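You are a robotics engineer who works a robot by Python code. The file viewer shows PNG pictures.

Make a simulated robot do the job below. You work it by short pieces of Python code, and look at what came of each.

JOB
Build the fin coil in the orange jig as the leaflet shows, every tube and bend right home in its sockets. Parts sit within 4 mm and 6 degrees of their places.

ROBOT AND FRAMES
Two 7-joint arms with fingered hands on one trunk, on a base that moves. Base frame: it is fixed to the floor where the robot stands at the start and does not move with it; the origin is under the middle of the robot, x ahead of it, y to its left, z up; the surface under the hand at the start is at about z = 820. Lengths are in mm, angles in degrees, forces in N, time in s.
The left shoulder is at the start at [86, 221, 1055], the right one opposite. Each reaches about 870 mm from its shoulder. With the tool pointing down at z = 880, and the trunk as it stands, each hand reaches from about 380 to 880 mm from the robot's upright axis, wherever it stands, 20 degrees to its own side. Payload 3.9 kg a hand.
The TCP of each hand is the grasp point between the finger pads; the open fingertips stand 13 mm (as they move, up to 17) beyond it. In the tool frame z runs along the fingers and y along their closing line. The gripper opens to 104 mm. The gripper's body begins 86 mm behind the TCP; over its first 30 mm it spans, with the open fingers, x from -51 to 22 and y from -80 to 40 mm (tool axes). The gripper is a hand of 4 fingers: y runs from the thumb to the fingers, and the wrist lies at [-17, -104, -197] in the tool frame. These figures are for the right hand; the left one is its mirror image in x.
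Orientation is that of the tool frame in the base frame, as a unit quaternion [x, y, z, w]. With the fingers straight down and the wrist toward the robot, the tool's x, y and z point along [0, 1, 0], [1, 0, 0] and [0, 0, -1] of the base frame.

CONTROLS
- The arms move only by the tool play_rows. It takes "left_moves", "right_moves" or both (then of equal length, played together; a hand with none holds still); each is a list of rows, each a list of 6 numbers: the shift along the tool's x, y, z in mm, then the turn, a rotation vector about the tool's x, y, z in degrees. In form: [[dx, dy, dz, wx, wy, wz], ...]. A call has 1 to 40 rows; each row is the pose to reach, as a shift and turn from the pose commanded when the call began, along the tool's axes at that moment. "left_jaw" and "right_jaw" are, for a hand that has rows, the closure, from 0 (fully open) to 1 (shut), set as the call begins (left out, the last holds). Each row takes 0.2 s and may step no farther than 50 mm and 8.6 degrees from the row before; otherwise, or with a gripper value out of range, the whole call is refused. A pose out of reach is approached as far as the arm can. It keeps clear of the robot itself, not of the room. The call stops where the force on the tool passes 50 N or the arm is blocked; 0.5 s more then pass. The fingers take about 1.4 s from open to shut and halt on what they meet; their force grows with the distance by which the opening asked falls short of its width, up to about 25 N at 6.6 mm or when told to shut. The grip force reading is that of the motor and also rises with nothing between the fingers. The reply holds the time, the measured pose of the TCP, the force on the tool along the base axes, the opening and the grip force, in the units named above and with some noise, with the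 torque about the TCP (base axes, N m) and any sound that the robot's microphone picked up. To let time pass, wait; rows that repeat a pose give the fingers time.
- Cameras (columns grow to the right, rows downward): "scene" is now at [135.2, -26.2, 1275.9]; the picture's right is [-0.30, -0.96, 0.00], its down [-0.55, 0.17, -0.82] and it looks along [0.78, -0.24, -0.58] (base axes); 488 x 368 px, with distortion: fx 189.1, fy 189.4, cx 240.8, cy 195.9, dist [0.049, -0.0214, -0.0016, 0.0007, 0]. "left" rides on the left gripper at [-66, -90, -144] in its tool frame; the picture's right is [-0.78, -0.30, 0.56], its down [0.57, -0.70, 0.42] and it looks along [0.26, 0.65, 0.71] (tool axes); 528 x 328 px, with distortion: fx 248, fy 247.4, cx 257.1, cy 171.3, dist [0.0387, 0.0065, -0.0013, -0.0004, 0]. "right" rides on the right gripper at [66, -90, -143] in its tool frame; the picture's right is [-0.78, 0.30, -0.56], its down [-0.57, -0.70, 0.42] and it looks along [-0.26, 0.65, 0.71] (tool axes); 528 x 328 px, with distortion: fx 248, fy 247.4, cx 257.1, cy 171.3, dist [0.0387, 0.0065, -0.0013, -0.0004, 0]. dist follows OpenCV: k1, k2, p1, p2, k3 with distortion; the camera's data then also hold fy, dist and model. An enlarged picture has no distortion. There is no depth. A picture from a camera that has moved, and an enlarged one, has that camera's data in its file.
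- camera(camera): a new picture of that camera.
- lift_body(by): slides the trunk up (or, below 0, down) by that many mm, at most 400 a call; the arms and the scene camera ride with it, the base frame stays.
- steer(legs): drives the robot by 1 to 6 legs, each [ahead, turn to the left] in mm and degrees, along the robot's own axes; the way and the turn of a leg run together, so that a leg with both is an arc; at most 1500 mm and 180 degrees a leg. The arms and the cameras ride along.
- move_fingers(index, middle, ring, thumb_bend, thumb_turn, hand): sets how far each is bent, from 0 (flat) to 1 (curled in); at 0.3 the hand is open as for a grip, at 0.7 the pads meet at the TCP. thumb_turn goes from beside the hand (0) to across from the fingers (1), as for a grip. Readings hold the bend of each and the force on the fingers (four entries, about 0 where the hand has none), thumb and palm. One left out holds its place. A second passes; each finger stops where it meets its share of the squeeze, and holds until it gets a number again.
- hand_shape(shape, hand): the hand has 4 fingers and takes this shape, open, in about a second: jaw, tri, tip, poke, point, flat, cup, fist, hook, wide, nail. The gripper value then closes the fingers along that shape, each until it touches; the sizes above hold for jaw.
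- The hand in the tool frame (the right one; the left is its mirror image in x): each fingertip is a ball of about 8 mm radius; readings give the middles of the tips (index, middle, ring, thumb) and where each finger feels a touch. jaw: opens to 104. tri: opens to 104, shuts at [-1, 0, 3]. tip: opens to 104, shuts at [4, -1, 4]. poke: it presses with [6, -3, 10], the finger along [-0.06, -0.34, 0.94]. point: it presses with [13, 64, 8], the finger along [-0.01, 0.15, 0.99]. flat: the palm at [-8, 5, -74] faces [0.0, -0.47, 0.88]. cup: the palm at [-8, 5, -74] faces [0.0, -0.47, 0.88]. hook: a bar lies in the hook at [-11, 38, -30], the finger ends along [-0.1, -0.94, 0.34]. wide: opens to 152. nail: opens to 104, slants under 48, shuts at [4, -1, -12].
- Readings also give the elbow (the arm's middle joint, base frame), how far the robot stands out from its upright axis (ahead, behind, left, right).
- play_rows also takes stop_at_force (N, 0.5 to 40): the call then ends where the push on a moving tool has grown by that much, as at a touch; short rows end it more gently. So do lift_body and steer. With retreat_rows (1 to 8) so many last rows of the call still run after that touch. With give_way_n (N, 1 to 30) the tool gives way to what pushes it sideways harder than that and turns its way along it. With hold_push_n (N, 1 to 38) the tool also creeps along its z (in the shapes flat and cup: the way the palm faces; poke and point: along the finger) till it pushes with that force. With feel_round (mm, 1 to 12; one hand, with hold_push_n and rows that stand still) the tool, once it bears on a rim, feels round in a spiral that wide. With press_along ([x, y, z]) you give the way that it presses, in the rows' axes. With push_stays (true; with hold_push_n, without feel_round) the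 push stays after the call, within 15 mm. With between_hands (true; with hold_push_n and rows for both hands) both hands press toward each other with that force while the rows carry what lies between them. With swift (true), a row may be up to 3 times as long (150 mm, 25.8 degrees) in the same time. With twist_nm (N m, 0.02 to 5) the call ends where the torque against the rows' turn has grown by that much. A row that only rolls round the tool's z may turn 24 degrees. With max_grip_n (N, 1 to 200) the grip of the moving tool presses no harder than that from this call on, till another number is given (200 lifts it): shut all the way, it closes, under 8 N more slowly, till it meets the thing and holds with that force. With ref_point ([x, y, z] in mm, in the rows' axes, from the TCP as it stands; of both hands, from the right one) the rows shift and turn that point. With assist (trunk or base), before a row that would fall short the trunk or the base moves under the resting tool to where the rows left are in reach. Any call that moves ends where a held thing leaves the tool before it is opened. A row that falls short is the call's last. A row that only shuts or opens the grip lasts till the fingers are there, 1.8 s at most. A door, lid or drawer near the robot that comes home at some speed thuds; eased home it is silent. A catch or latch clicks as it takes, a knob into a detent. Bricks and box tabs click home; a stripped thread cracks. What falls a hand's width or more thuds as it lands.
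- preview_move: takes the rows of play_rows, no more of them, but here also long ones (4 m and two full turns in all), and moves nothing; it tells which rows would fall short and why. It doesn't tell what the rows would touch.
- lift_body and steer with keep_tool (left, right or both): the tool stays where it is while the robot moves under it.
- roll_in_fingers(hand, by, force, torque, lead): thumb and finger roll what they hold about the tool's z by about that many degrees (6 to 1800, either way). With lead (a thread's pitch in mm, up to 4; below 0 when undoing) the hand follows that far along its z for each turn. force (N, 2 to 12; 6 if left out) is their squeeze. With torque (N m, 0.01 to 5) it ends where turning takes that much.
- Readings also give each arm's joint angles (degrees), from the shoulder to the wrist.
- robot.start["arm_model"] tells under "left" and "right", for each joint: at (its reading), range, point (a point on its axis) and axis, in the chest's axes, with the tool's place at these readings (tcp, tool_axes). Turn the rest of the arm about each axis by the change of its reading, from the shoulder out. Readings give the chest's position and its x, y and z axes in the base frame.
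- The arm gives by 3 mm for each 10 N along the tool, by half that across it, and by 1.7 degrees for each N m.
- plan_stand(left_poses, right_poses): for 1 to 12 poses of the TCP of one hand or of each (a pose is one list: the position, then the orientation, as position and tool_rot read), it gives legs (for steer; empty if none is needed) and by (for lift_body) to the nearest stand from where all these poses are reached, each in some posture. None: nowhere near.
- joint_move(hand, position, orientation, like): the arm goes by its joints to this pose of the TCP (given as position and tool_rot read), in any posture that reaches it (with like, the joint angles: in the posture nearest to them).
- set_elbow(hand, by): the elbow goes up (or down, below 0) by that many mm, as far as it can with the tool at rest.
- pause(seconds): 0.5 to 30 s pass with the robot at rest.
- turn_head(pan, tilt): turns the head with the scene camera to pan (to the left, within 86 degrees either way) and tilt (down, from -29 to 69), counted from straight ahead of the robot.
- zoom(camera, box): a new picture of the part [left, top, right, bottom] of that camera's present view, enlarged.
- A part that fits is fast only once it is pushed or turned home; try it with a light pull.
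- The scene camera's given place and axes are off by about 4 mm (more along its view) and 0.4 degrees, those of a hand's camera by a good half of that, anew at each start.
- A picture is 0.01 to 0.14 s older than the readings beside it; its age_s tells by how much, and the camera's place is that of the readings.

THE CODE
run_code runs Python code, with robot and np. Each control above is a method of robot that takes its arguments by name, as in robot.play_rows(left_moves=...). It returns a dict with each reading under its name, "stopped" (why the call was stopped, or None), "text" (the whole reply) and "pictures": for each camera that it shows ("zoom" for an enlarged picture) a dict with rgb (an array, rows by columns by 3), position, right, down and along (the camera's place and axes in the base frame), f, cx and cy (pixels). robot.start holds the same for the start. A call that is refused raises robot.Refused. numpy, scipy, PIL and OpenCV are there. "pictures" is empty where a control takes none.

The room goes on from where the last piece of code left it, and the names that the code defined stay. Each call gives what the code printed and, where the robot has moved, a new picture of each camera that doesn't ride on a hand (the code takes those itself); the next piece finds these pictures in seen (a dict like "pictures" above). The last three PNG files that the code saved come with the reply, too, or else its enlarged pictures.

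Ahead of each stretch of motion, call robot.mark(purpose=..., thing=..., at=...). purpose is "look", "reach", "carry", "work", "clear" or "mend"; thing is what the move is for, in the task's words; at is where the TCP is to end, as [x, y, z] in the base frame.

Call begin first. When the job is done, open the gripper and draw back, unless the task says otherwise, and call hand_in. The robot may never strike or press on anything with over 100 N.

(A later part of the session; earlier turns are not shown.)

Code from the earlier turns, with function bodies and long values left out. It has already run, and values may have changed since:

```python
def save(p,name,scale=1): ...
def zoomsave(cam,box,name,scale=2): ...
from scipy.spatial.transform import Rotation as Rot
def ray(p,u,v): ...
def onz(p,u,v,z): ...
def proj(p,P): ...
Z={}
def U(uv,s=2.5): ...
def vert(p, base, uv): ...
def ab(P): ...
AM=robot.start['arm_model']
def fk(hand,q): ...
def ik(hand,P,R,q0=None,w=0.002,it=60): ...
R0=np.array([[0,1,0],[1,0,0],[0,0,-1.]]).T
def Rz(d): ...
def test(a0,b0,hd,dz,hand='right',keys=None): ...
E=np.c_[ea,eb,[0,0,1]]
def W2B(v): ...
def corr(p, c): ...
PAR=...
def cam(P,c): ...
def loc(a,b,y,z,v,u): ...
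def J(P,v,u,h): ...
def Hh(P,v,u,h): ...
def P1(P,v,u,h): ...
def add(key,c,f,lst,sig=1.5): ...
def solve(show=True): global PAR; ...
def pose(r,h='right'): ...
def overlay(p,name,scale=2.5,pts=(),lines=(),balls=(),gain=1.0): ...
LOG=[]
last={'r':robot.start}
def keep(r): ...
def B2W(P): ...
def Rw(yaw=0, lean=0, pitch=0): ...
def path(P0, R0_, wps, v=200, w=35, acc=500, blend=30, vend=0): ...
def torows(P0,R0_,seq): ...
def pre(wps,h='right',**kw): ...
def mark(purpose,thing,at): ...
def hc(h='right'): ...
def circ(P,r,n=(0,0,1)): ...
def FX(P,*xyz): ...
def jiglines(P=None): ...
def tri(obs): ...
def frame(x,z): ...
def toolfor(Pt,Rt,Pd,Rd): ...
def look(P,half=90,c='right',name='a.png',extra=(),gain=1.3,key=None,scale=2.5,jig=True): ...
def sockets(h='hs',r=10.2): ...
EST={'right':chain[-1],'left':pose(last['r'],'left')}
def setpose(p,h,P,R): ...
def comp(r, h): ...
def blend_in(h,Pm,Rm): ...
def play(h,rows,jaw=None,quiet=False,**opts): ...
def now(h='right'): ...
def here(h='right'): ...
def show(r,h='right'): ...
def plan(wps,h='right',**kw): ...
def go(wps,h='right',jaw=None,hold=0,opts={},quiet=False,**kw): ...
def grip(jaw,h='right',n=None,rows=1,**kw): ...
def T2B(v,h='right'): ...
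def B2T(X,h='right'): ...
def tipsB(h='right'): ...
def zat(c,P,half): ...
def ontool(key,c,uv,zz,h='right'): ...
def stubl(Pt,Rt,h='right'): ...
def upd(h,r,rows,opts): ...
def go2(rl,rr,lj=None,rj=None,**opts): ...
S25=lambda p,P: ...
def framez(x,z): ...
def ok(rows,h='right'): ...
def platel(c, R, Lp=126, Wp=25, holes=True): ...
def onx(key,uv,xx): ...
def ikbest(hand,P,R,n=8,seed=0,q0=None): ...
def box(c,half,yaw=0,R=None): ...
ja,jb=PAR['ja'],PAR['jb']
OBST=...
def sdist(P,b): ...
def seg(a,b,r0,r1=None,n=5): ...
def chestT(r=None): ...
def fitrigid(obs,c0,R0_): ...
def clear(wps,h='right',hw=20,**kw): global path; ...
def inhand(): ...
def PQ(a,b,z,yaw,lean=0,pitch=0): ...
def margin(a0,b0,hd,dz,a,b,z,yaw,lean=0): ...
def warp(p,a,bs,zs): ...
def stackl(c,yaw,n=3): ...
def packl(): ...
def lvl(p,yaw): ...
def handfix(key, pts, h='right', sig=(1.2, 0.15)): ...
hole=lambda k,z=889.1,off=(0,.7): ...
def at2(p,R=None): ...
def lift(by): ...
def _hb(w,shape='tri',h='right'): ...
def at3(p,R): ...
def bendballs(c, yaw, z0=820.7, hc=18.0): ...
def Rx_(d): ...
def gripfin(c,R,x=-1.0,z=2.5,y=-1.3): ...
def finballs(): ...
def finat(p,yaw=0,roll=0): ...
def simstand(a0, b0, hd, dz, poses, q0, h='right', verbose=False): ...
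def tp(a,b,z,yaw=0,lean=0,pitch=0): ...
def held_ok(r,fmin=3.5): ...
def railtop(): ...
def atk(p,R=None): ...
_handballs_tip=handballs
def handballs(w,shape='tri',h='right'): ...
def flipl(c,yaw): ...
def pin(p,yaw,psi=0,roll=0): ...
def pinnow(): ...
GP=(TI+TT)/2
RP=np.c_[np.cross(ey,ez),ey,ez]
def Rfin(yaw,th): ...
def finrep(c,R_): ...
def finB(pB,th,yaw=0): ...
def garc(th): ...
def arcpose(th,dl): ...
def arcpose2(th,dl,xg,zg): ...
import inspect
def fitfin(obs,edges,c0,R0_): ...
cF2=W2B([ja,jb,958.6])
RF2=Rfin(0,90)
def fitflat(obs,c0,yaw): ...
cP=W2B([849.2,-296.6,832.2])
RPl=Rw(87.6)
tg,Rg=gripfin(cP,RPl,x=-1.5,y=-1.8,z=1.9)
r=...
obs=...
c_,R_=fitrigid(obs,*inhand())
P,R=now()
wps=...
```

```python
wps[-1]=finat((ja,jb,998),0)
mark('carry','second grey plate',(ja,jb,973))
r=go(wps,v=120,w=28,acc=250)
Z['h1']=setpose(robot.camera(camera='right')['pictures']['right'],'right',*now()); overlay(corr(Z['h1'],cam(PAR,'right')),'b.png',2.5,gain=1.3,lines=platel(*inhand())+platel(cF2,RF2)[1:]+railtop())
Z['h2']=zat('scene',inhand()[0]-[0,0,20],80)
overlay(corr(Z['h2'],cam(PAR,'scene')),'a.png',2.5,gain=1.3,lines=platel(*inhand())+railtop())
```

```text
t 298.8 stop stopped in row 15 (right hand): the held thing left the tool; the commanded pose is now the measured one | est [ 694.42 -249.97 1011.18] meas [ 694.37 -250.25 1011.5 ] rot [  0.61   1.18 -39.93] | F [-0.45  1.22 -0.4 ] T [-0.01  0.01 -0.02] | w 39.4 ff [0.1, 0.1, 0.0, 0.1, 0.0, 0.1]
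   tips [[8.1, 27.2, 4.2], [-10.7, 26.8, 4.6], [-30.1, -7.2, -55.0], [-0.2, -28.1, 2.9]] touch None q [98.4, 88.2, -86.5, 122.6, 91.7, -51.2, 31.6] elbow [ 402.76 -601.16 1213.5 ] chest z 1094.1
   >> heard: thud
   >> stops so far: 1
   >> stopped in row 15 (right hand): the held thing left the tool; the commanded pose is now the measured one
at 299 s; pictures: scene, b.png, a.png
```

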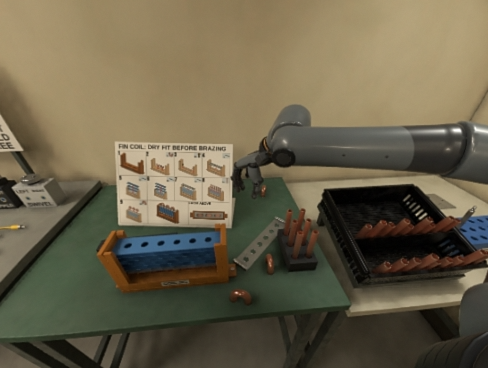

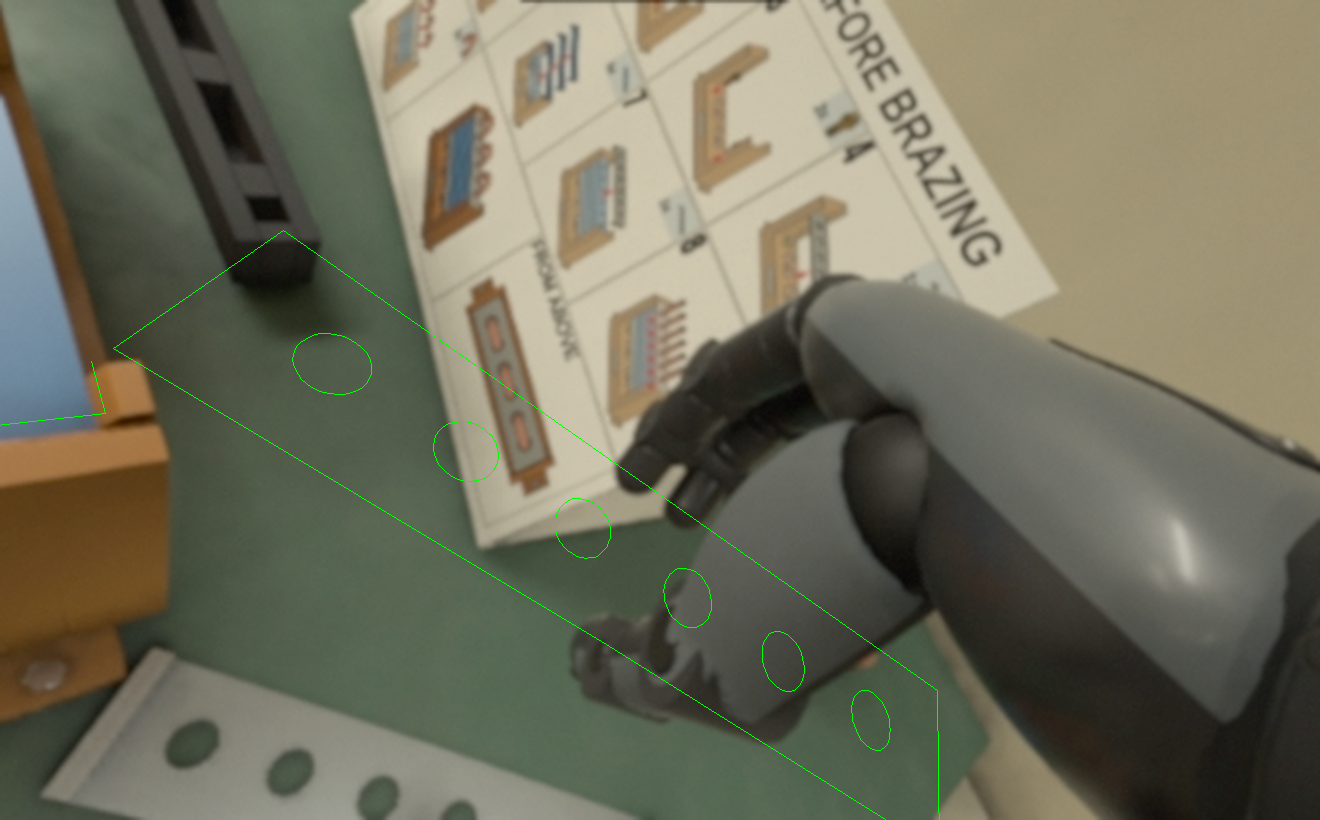

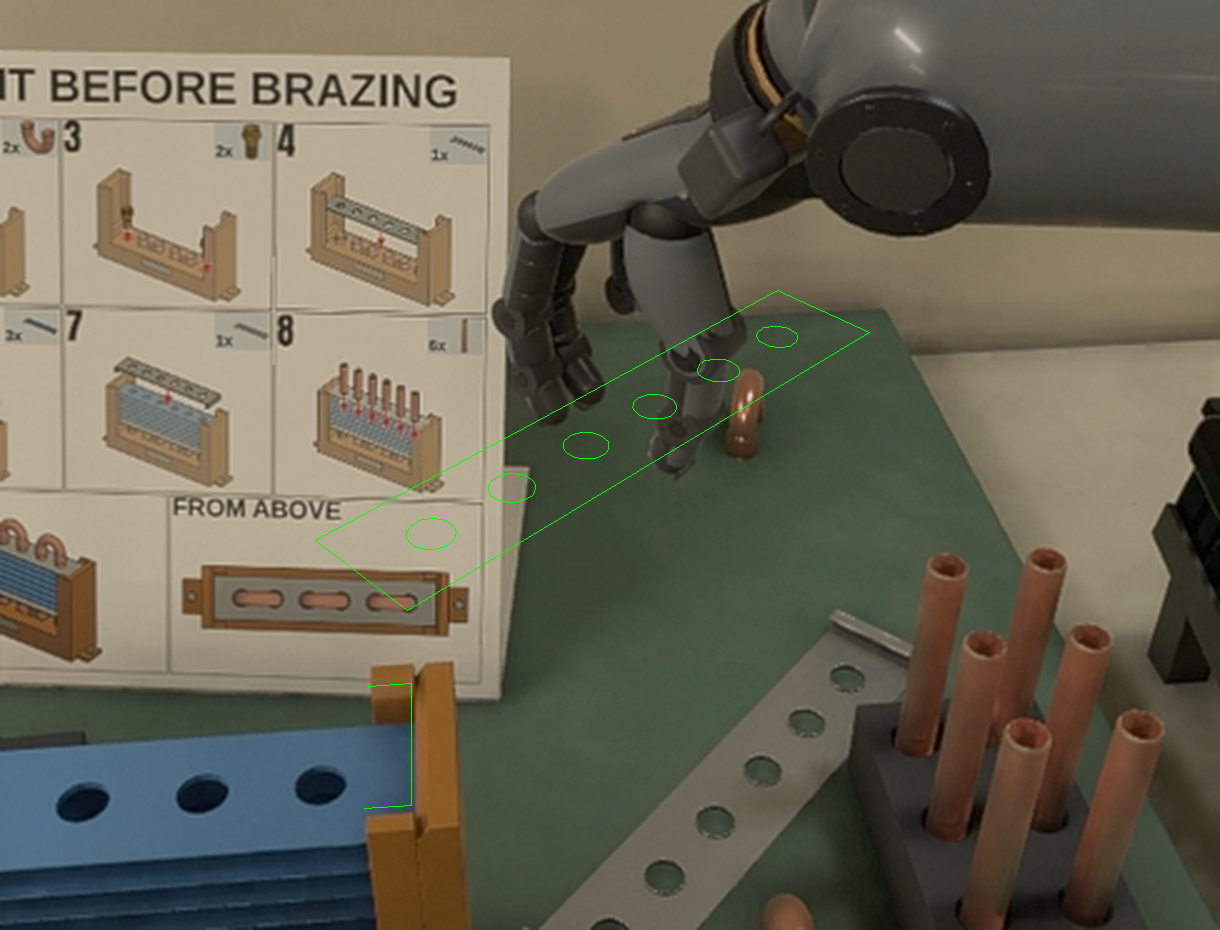

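```python
Z['i1']=zat('scene',W2B([660,-290,830]),55); overlay(corr(Z['i1'],cam(PAR,'scene')),'a.png',2.5,gain=1.3)
Z['i2']=zat('scene',W2B([580,-240,830]),32); overlay(corr(Z['i2'],cam(PAR,'scene')),'b.png',2.5,gain=1.3)
Z['i3']=zat('right',W2B([610,-215,830]),80); overlay(corr(Z['i3'],cam(PAR,'right')),'c.png',2.5,gain=1.3)
print(last['r']['text'])
```

```text
t: 298.8
left_position: [440.9, 320.9, 1176.3]
left_tool_rot: [0.331, 0.918, 0.204, 0.072]
left_contact_force: [0.7, -0.2, 0.0]
left_ft_torque: [0.01, 0.01, 0.03]
left_width: 28.5
left_finger_force: 0.0
left_shape: tri
left_bend: [0.59, 0.59, 0.95, 0.59, 1.0]
left_finger forces: [0.1, 0.1, 0.0, 0.0, 0.1, 0.0]
left_fingertips: [[-9.8, 22.4, 3.7], [10.2, 22.0, 4.0], [29.7, -7.9, -54.4], [-0.1, -23.3, 3.3]]
left_joint angles: [-29.4, 75.3, 67.2, 134.1, 46.3, -102.7, 56.8]
left_elbow: [86.2, 292.6, 1060.6]
right_position: [600.4, -429.3, 1011.5]
right_tool_rot: [0.543, 0.839, 0.005, -0.01]
right_contact_force: [-0.1, 1.3, -0.4]
right_ft_torque: [-0.01, 0.01, -0.02]
right_width: 39.4
right_finger_force: 0.0
right_shape: tri
right_bend: [0.55, 0.55, 0.96, 0.54, 1.0]
right_finger forces: [0.1, 0.1, 0.0, 0.1, 0.0, 0.1]
right_fingertips: [[8.1, 27.2, 4.2], [-10.7, 26.8, 4.6], [-30.1, -7.2, -55.0], [-0.2, -28.1, 2.9]]
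right_joint angles: [98.4, 88.2, -86.5, 122.6, 91.7, -51.2, 31.6]
right_elbow: [224.5, -687.9, 1213.5]
right joints allow a turn about the tool's z of: [170.0, -180.0]
trunk travel left (down, up): [-547.0, 393.0]
robot x, y, heading: [45.1, -211.1, -4.2]
stands out: [637.0, 241.0, 607.0, 540.0]
chest position: [44.6, -213.2, 1094.1]
chest axes: [[0.9975, -0.0707, -0.0002], [0.0707, 0.9975, 0.0017], [0.0001, -0.0017, 1.0]]
head pan, tilt: [-17.2, 35.3]
heard: thud
stops so far: 1
stopped in row 15 (right hand): the held thing left the tool; the commanded pose is now the measured one
at 299 s; pictures: a.png, b.png, c.png
```

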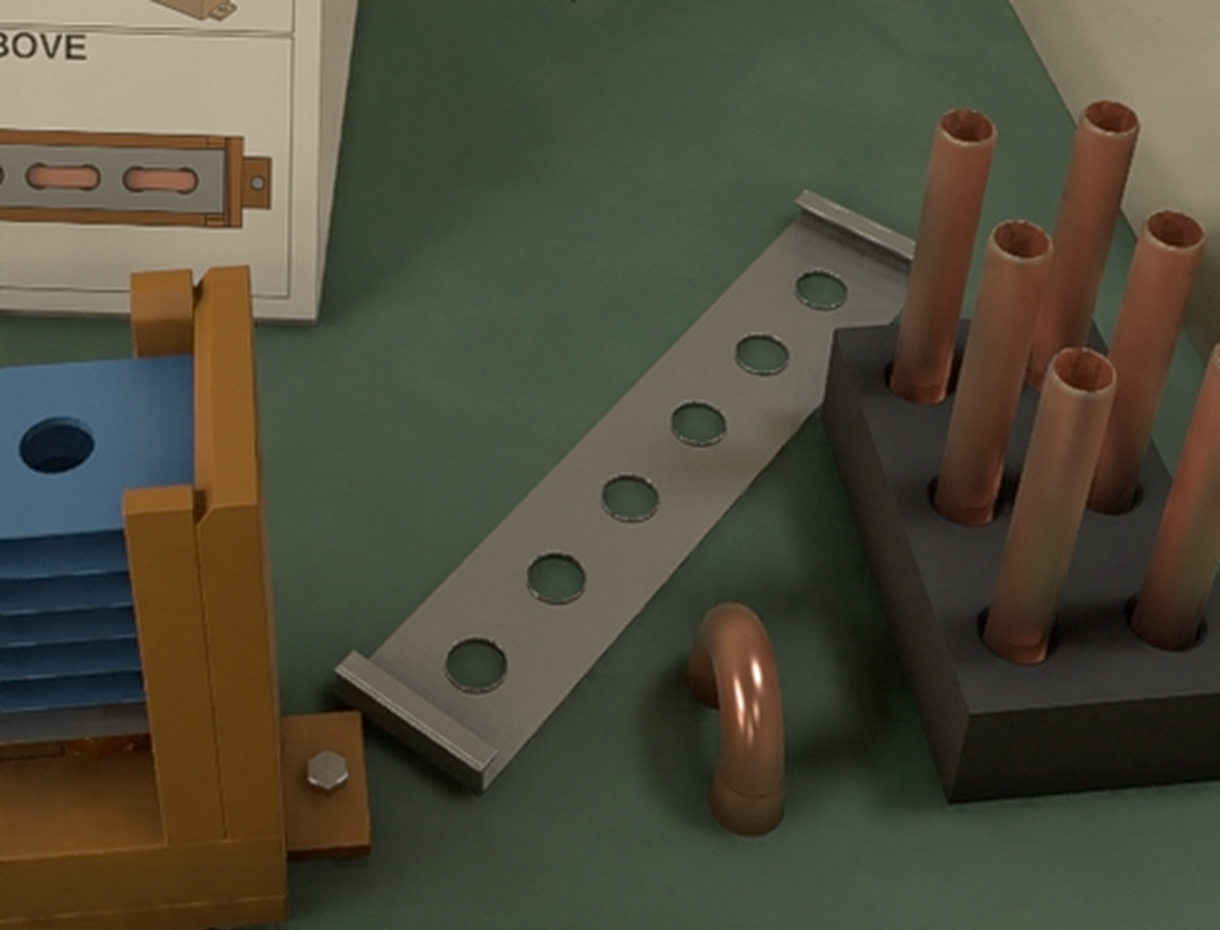

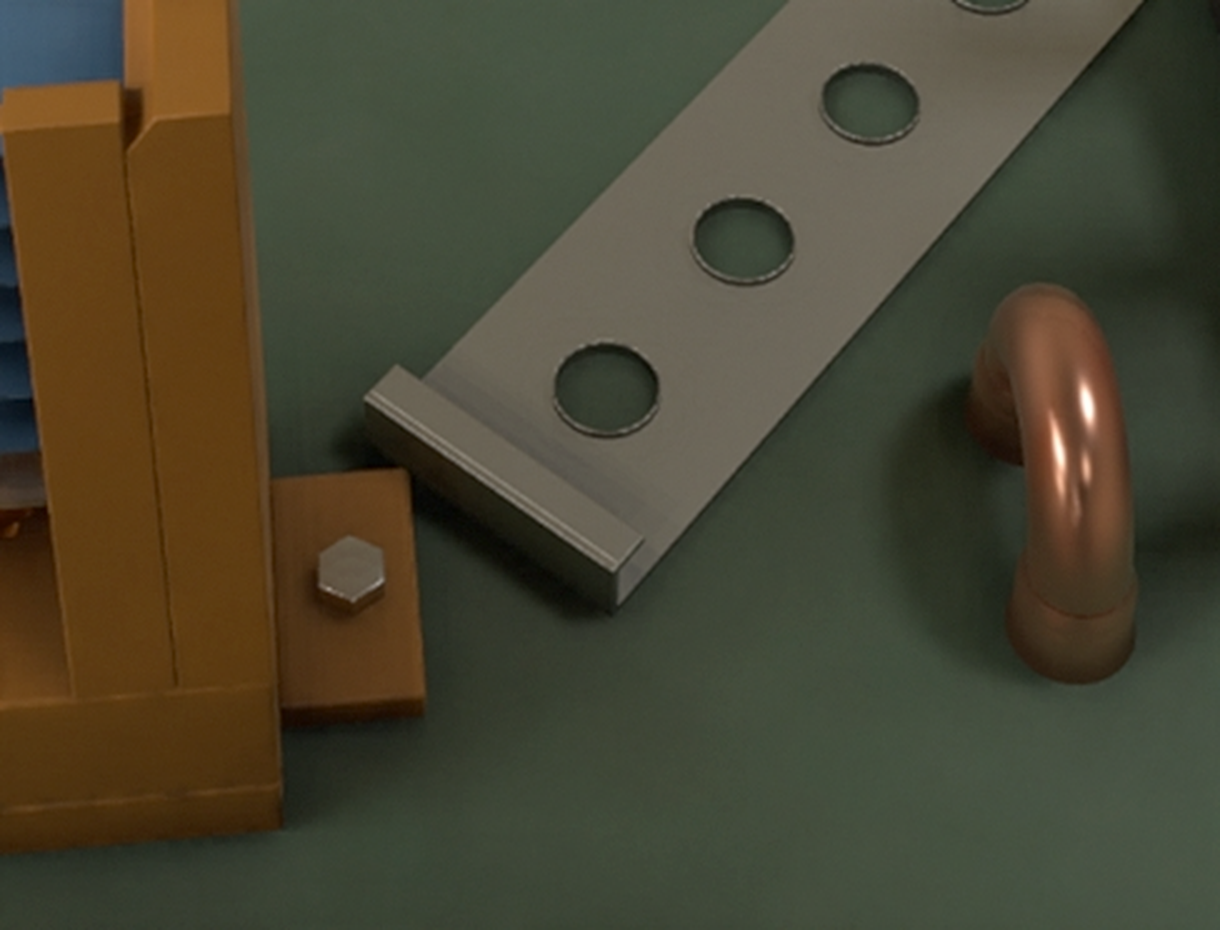

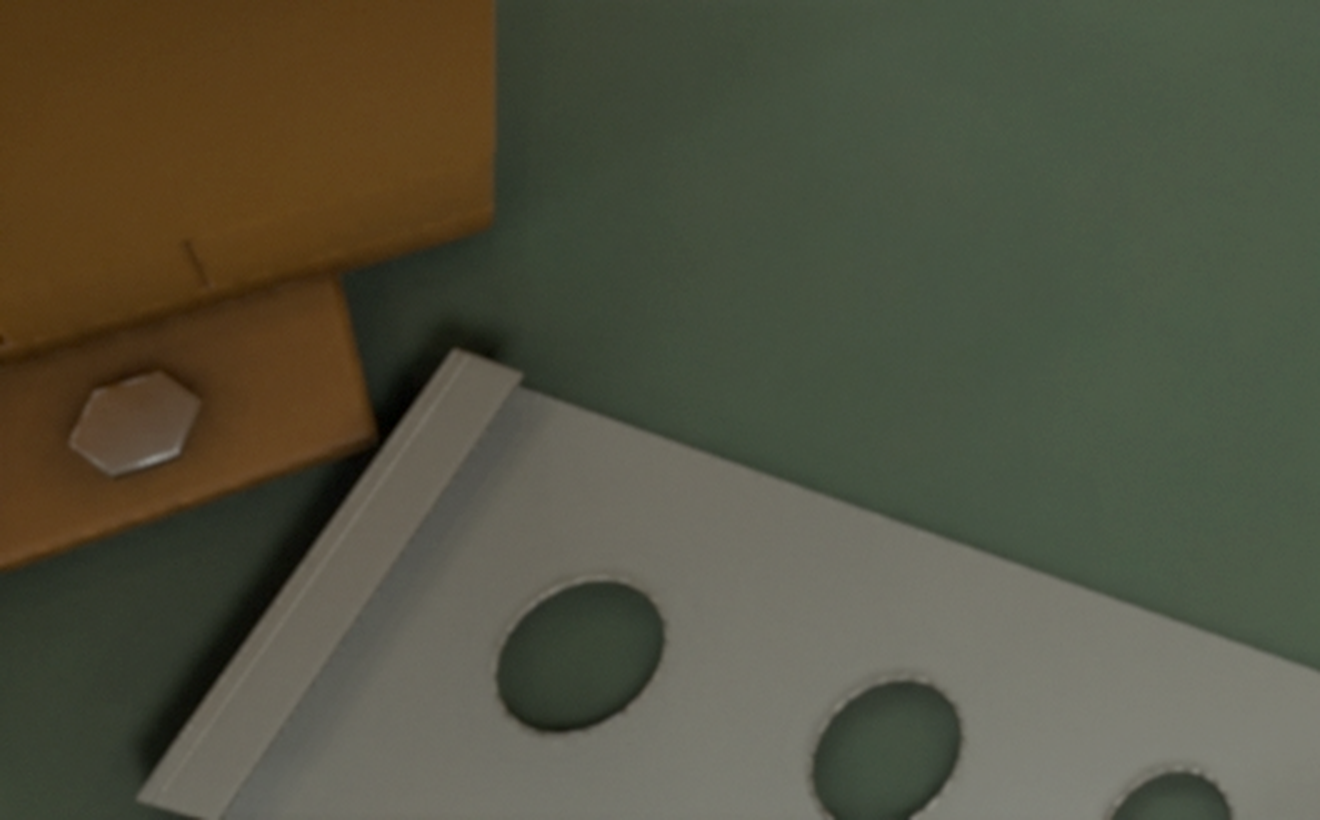

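```python
obs=[('i1','scene',uv,(x,0,0)) for uv,x in (((476,665),95),((556,578),57),((630,498),19),((698,424),-19),((762,354),-57),((821,290),-95))]+[('i3','right',uv,pt) for uv,pt in (((580,655),(95,0,0)),((887,755),(57,0,0)))]
cU,yU=fitflat(obs[:6],W2B([665,-290,823.0]),38); fitflat(obs,W2B([665,-290,823.0]),38)
RU=Rw(yU)
for nm,pt in (('near end',(126,0,0)),('far end',(-126,0,0)),('c1',(126,25,0)),('c2',(126,-25,0)),('c3',(-126,25,0)),('c4',(-126,-25,0))): print(nm,B2W(cU+RU@np.array(pt)))
for i,r in enumerate(LOG):
    if i>=103:
        P,R=pose(r,'right')
        print(i,r['t'],r.get('right_shape'),B2W(P).round(0),Rot.from_matrix((E@R0).T@R).as_rotvec(degrees=True).round(0),'w',r['right_width'],'ff',r['right_finger forces'],'t',r.get('right_touch'),'F',np.round(B2W(r.get('right_mean force',r['right_contact_force'])),1),r['stopped'])
```

```text
rms 0.30613421428535115 [ 667.54 -304.35  823.  ] 45.81556464161634
rms 0.7666729667726558 [ 667.43 -304.52  823.  ] 45.9449090048103
near end [ 577.19 -216.53  823.  ]
far end [ 757.9  -392.17  823.  ]
c1 [ 594.61 -198.61  823.  ]
c2 [ 559.76 -234.46  823.  ]
c3 [ 775.32 -374.24  823.  ]
c4 [ 740.47 -410.1   823.  ]
103 241.8 tri [ 651. -168. 1019.] [ -1.   0. -23.] w 38.1 ff [0.0, 0.0, 0.0, 0.1, 0.1, 0.0] t None F [-0.4  0.8 -0.3] stopped in row 21 (right hand): the held thing left the tool; the commanded pose is now the measured one
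104 242.7 tip [ 651. -167. 1019.] [ -1.  -0. -23.] w 98.8 ff [0.0, 0.0, 0.0, 0.0, 0.1, 0.1] t None F [1.  0.5 0. ] None
105 244.3 tip [ 591. -180. 1017.] [ -1.  -0. -23.] w 98.9 ff [0.0, 0.0, 0.0, 0.1, 0.0, 0.0] t None F [0.4 0.3 0.7] None
106 247.9 tip [693. -46. 878.] [-2. 13. 28.] w 58.5 ff [0.0, 0.1, 0.0, 0.0, 0.0, 0.0] t None F [-0.2  0.3  0.1] None
107 250.2 tip [695. -47. 834.] [-2. 13. 28.] w 58.5 ff [0.0, 0.1, 0.0, 0.0, 0.0, 0.1] t None F [-0.2  0.9  0.4] None
108 251.8 tip [697. -46. 834.] [-1.  7. 28.] w 45.8 ff [3.4, 0.0, 0.0, 0.0, 3.4, 0.0] t [[9.1, 22.5, 4.1], None, None, [1.1, -26.8, 2.8]] F [0.2 0.1 0. ] None
109 254.2 tip [684. -18. 880.] [-1. -0. 24.] w 45.8 ff [3.4, 0.0, 0.0, 0.0, 3.5, 0.0] t [[8.7, 23.1, 3.8], None, None, [1.5, -27.7, 3.5]] F [-0.6  0.3 -1.5] None
110 255.8 tip [682. -18. 870.] [-1. -0. 24.] w 45.6 ff [3.0, 0.1, 0.1, 0.0, 3.0, 0.0] t [[8.4, 23.7, 3.3], None, None, [0.8, -27.3, 1.0]] F [0.2 1.4 1.5] None
111 256.5 tip [682. -19. 870.] [-1. -0. 24.] w 47.8 ff [0.0, 0.0, 0.0, 0.0, 0.1, 0.0] t None F [ 0.   0.6 -0.1] None
112 257.2 tip [683. -16. 870.] [-1. -0. 24.] w 54.8 ff [0.0, 0.0, 0.1, 0.0, 0.1, 0.0] t None F [-0.6 -0.9 -0.1] None
113 258.8 tip [684. -16. 870.] [-1. -0. 24.] w 44.7 ff [3.5, 0.0, 0.1, 0.1, 3.6, 0.0] t [[11.6, 24.1, 2.6], None, None, [1.6, -25.9, 2.2]] F [-0.  -0.  -0.4] None
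114 261.4 tip [679. -39. 954.] [-0. -6. 22.] w 43.9 ff [3.0, 0.1, 0.1, 0.0, 2.8, 0.0] t [[9.2, 24.8, 2.1], None, None, [0.2, -25.3, 1.5]] F [-0.3  0.3  0.8] None
115 264.7 tip [ 665.  -92. 1098.] [-1. -2. 21.] w 43.7 ff [2.8, 0.0, 0.0, 0.1, 2.6, 0.0] t [[7.8, 22.0, 2.7], None, None, [0.8, -26.2, -2.7]] F [ 0.2  0.2 -0.2] None
116 265.9 tip [ 664.  -92. 1098.] [-1. -2. 21.] w 35.3 ff [5.3, 0.0, 0.0, 0.0, 6.9, 0.0] t [[8.1, 22.4, 2.7], None, None, [0.1, -26.8, -5.3]] F [-0.1  0.1 -0.3] None
117 269.9 tip [ 646.  -66. 1215.] [-8. 23. 13.] w 36.5 ff [3.6, 0.0, 0.0, 0.1, 5.4, 0.0] t [[8.3, 22.2, -0.8], None, None, [0.1, -27.2, -5.0]] F [-0.9  0.1 -0.9] None
118 272.1 tip [ 568.  -51. 1196.] [-8. 28. 12.] w 36.5 ff [3.8, 0.1, 0.0, 0.0, 5.4, 0.0] t [[8.7, 21.8, -1.3], None, None, [0.1, -27.6, -5.1]] F [ 0.8 -0.6 -0.7] None
119 274.7 tip [ 569.  -50. 1155.] [-7. 28. 14.] w 36.5 ff [3.6, 0.1, 0.0, 0.0, 4.8, 0.0] t [[8.5, 22.1, -0.9], None, None, [-0.2, -26.8, -5.7]] F [ 0.1 -1.5  2. ] None
120 277.8 tip [ 570. -129. 1080.] [-9. 12. 12.] w 34.6 ff [1.9, 0.0, 0.1, 0.0, 2.1, 0.0] t [[7.3, 22.6, -3.8], None, None, [-0.5, -26.6, -10.6]] F [-0.2  0.3  0.4] None
121 280.7 tip [ 569. -141. 1011.] [-11.  -4.  11.] w 30.9 ff [1.1, 0.5, 0.1, 0.0, 1.1, 0.1] t [[8.7, 23.4, -13.9], [-13.6, 0.7, -23.5], None, [1.9, -26.0, -22.4]] F [ 0.5 -0.5  0.1] None
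122 282.9 tip [ 571. -144.  966.] [-11.  -4.  11.] w 30.8 ff [0.9, 0.1, 0.0, 0.0, 1.0, 0.1] t [[8.3, 22.9, -14.2], None, None, [2.5, -26.3, -22.7]] F [-0.5 -1.1 -0.1] None
123 283.8 tip [ 571. -144.  966.] [-11.  -4.  11.] w 36.5 ff [0.0, 0.1, 0.0, 0.1, 0.1, 0.1] t None F [-0.2 -0.3  0.1] None
124 284.4 tip [ 571. -144.  966.] [-11.  -4.  11.] w 45.0 ff [0.0, 0.1, 0.0, 0.1, 0.1, 0.1] t None F [-0.2 -0.1 -0. ] None
125 285.1 tip [ 571. -144.  966.] [-11.  -4.  11.] w 53.9 ff [0.1, 0.0, 0.0, 0.0, 0.2, 0.0] t None F [0.2 0.  0.1] None
126 285.9 tip [ 571. -144.  966.] [-11.  -4.  11.] w 65.0 ff [0.1, 0.1, 0.1, 0.0, 0.1, 0.1] t None F [ 0.   0.2 -0.3] None
127 289.5 tip [ 840. -313.  879.] [ -0.   0. -88.] w 65.3 ff [0.0, 0.1, 0.0, 0.0, 0.1, 0.0] t None F [-0.   0.8  1. ] None
128 290.4 tri [ 841. -313.  879.] [ -0.  -0. -88.] w 100.7 ff [0.0, 0.0, 0.0, 0.0, 0.0, 0.0] t None F [ 0.2 -0.3 -0.2] None
129 291.7 tri [ 846. -296.  837.] [ -0.   0. -88.] w 68.1 ff [0.0, 0.0, 0.0, 0.1, 0.1, 0.0] t None F [-0.4  0.3 -0.8] None
130 292.4 tri [ 846. -295.  834.] [ -0.   0. -87.] w 63.1 ff [0.1, 0.0, 0.1, 0.0, 0.0, 0.0] t None F [0.8 0.8 0.1] None
131 294.4 tri [ 846. -295.  834.] [ -0.   1. -88.] w 45.9 ff [2.5, 3.6, 0.0, 0.0, 5.7, 0.1] t [[10.5, 24.9, 3.6], [-10.6, 25.0, 4.8], None, [0.5, -25.5, 2.4]] F [-0.1  0.1 -0.1] None
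132 295.5 tri [ 849. -295.  849.] [ -1.   1. -88.] w 45.5 ff [2.3, 3.2, 0.0, 0.0, 5.6, 0.0] t [[10.0, 24.8, 3.5], [-11.1, 25.7, 3.7], None, [0.3, -24.7, 4.8]] F [-0.4  0.1 -1.1] None
133 298.8 tri [ 694. -250. 1012.] [  1.   1. -40.] w 39.4 ff [0.1, 0.1, 0.0, 0.1, 0.0, 0.1] t None F [-0.4  1.2 -0.4] stopped in row 15 (right hand): the held thing left the tool; the commanded pose is now the measured one
at 299 s; pictures: none, as the robot has not moved
```

```python
for j in robot.start['arm_model']['right']['joints'] if 'joints' in robot.start['arm_model']['right'] else robot.start['arm_model']['right']: print(j)
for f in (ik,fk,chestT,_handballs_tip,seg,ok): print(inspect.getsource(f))
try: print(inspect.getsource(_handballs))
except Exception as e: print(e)
p=corr(Z['i1'],cam(PAR,'scene'))
for nm,uv,z in (('rack BL top',(833,330),860),('rack FL top',(970,713),860),('rack FL bottom',(949,802),820.7),('rack BL bottom',(822,405),820.7),('bend2 near',(747,806),820.7),('tab BR',(360,712),826),('tab FR',(370,848),826)):
    print(nm,B2W(onz(p,*U(uv),z)))
```

```text
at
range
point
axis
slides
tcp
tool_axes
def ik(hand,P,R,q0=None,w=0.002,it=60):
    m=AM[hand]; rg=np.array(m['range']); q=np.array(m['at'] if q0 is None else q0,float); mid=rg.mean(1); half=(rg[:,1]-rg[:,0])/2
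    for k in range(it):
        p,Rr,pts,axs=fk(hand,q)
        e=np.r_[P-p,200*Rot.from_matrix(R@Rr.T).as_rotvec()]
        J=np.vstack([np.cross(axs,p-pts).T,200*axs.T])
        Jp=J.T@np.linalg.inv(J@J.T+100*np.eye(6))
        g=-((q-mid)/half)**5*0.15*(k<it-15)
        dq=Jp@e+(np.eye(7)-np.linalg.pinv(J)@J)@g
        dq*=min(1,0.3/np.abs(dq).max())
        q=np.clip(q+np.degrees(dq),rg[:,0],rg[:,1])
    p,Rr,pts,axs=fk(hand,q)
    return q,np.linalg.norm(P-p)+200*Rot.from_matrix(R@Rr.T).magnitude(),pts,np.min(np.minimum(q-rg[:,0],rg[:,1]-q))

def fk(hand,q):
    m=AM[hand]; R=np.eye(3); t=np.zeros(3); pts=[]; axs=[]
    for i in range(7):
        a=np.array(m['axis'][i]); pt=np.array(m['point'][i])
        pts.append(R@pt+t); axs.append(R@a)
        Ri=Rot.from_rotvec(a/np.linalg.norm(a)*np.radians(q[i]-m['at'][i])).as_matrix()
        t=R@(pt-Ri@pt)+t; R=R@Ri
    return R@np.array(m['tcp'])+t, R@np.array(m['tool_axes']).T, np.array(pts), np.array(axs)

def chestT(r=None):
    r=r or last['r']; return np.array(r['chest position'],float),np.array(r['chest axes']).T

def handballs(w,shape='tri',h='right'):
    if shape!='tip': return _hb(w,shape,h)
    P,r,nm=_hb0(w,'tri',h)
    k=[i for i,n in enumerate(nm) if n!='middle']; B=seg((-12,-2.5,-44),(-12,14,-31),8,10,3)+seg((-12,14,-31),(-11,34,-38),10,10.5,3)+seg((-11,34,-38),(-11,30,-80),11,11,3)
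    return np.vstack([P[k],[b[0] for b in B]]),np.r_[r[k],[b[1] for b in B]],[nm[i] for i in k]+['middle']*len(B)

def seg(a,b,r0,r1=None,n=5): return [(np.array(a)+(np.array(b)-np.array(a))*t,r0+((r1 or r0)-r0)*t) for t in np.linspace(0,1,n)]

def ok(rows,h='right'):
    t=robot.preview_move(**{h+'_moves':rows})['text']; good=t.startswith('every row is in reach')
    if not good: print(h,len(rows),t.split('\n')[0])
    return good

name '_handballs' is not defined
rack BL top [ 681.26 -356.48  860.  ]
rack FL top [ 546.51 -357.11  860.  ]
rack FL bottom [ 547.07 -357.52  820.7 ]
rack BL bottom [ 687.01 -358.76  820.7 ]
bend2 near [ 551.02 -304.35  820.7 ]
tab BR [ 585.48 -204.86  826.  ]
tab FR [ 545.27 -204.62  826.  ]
at 299 s; pictures: none, as the robot has not moved
```

```python
print(AM['right']['range']); print(np.round(AM['right']['point'])); print(np.round(AM['right']['axis'],2)); print(AM['right']['at'],AM['right']['tcp'],AM['right'].get('slides'))
rng=np.random.default_rng(0)
def sols(p,R_,a0=101,b0=-191,hd=11.6,dz=47,n=24,h='right'):
    cR_=E@Rz(hd); cp_=W2B([a0,b0,1047+dz]); rg=np.array(AM[h]['range']); out=[]
    for k in range(n):
        q0=rg[:,0]+rng.random(7)*(rg[:,1]-rg[:,0]) if k else last['r'][h+'_joint angles']
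        q,e,pts,mg=ik(h,cR_.T@(W2B(p)-cp_),cR_.T@R_,q0,it=70)
        if e<1.5: out.append((round(mg),q.round(),B2W(cp_+cR_@pts[3]).round()))
    out.sort(key=lambda t:-t[0]); return out
for nm,p,R_ in [('grasp',(755,-389,834),Rw(46)),('roll',(742,-425,862),Rw(37,0,58)),('duck',(548,-42,985),Rw(0,0,-70)),('supin',(548,-42,985),Rw(180,0,70))]:
    for dz in (-100,47,200):
        s=sols(p,R_,dz=dz,n=14); print(nm,dz,len(s),s[:2])
```

```text
[[-66.0, 170.0], [-23.0, 147.0], [-147.0, 147.0], [2.0, 144.0], [-164.0, 164.0], [-115.0, 115.0], [-172.0, 172.0]]
[[  70. -154.    0.]
 [  90. -218.   17.]
 [ 131. -292.   35.]
 [ 248. -452.   88.]
 [ 317. -372.  128.]
 [ 458. -201.  220.]
 [ 491. -201.  176.]]
[[-0.   -0.96  0.3 ]
 [-0.13 -0.29 -0.95]
 [ 0.47 -0.86  0.2 ]
 [-0.46 -0.04  0.89]
 [ 0.42  0.87  0.26]
 [ 0.69 -0.49  0.52]
 [ 0.6  -0.   -0.8 ]]
[82.55, 79.08, -50.27, 119.81, 80.46, -87.26, 60.44] [562.5, -184.1, 23.4] [False, False, False, False, False, False, False]
grasp -100 9 [(39, array([ 99.,  94., -96., 105., 113., -47.,  -9.]), array([ 375., -621., 1062.])), (38, array([ 77.,  94., -70., 106., 108., -52.,  -7.]), array([ 377., -629., 1032.]))]
grasp 47 6 [(40, array([ 20.,  50.,  -7., 102.,  64., -75., -13.]), array([ 373., -580.,  932.])), (40, array([ 29.,  75., -30., 104.,  82., -54.,  -6.]), array([ 378., -632., 1038.]))]
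grasp 200 9 [(52, array([ 50.,  74., -78.,  92.,  88., -22.,  -7.]), array([ 421., -605., 1212.])), (41, array([  16.,   37.,   -1.,   69., -117.,   62.,  131.]), array([ 357., -538., 1036.]))]
roll -100 8 [(10, array([106.,   7., 111.,  54.,  60., 105., 111.]), array([ 500., -287., 1032.])), (10, array([105.,   7., 109.,  54.,  61., 105., 111.]), array([ 500., -287., 1029.]))]
roll 47 11 [(20, array([ 91.,   1., 108.,  57.,  73.,  95., 113.]), array([ 503., -279., 1095.])), (19, array([ 90.,   0., 105.,  57.,  76.,  96., 112.]), array([ 502., -279., 1088.]))]
roll 200 4 [(25, array([ 68.,  30., -81.,  27.,  88., -89., -16.]), array([ 508., -398., 1169.])), (24, array([ 68.,  12.,  88.,  27., 100.,  91., 129.]), array([ 503., -366., 1157.]))]
duck -100 6 [(19, array([ 33.,  -4., -57., 115., -75., -86.,  50.]), array([ 365., -299.,  713.])), (19, array([ 33.,  -4., -57., 115., -75., -86.,  50.]), array([ 366., -300.,  714.]))]
duck 47 7 [(30, array([ 19.,   7., -65., 108., -85., -83.,  74.]), array([ 319., -375.,  822.])), (24, array([  8.,   1., -60., 107., -95., -72.,  74.]), array([ 262., -362.,  809.]))]
duck 200 8 [(31, array([ 12.,  10., -69.,  88., -94., -84.,  99.]), array([ 289., -399.,  966.])), (31, array([  8.,   8., -65.,  88., -98., -80.,  99.]), array([ 270., -396.,  961.]))]
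supin -100 4 [(29, array([133.,  40., -89.,  95., -77.,  86.,  92.]), array([ 430., -364., 1188.])), (27, array([131.,  40., -86.,  95., -79.,  88.,  93.]), array([ 437., -364., 1180.]))]
supin 47 4 [(36, array([121.,  32., -93., 103., -92.,  79., 107.]), array([ 471., -334., 1279.])), (30, array([114.,  32., -87., 104., -97.,  85., 107.]), array([ 488., -340., 1250.]))]
supin 200 9 [(35, array([  99.,   22.,  -94.,  101., -116.,   80.,  116.]), array([ 511., -309., 1307.])), (34, array([  98.,   22.,  -94.,  101., -116.,   81.,  116.]), array([ 512., -310., 1305.]))]
at 299 s; pictures: none, as the robot has not moved
```

```python
print(RP,GP)
def platefull(c,R,t=1.6):
    # c = middle of the outer face, z of R from the outer face toward the feet
    L=platel(c,R)
    for s in (-1,1):
        L.append([c+R@np.array(v) for v in ((s*126,25,0),(s*126,25,11.57),(s*126,-25,11.57),(s*126,-25,0))])
        L.append([c+R@np.array(v) for v in ((s*126,25,11.57),(s*118,25,11.57),(s*118,-25,11.57),(s*126,-25,11.57))])
    return L
def Rup(yaw,th=0,inc=0): # upside down, rolled by th about its +y (left) edge; frame x along, z toward the feet
    return Rw(yaw,0,0)@Rot.from_euler('y',inc,degrees=True).as_matrix()@Rot.from_euler('x',th+180,degrees=True).as_matrix()
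cO=W2B([667.5,-304.4,820.7]); RO=Rup(45.85)
rackL=[[W2B([a,b,860]) for a,b in ((681,-356.7),(546.5,-357),(546.5,-434),(681,-434),(681,-356.7))],[W2B([681,-356.7,z]) for z in (820.7,860)]]
overlay(corr(Z['i1'],cam(PAR,'scene')),'a.png',2.5,gain=1.3,lines=platefull(cO,RO)+rackL)
overlay(corr(Z['i3'],cam(PAR,'right')),'b.png',2.5,gain=1.3,lines=platefull(cO,RO))
Z['i4']=zat('scene',W2B([730,-370,840]),22); overlay(corr(Z['i4'],cam(PAR,'scene')),'c.png',2.5,gain=1.3,lines=platefull(cO,RO)+rackL)
```

```text
[[ 0.99  0.15 -0.  ]
 [-0.15  0.99 -0.02]
 [ 0.    0.02  1.  ]] [ 4.2 -2.   3.4]
at 299 s; pictures: a.png, b.png, c.png
```

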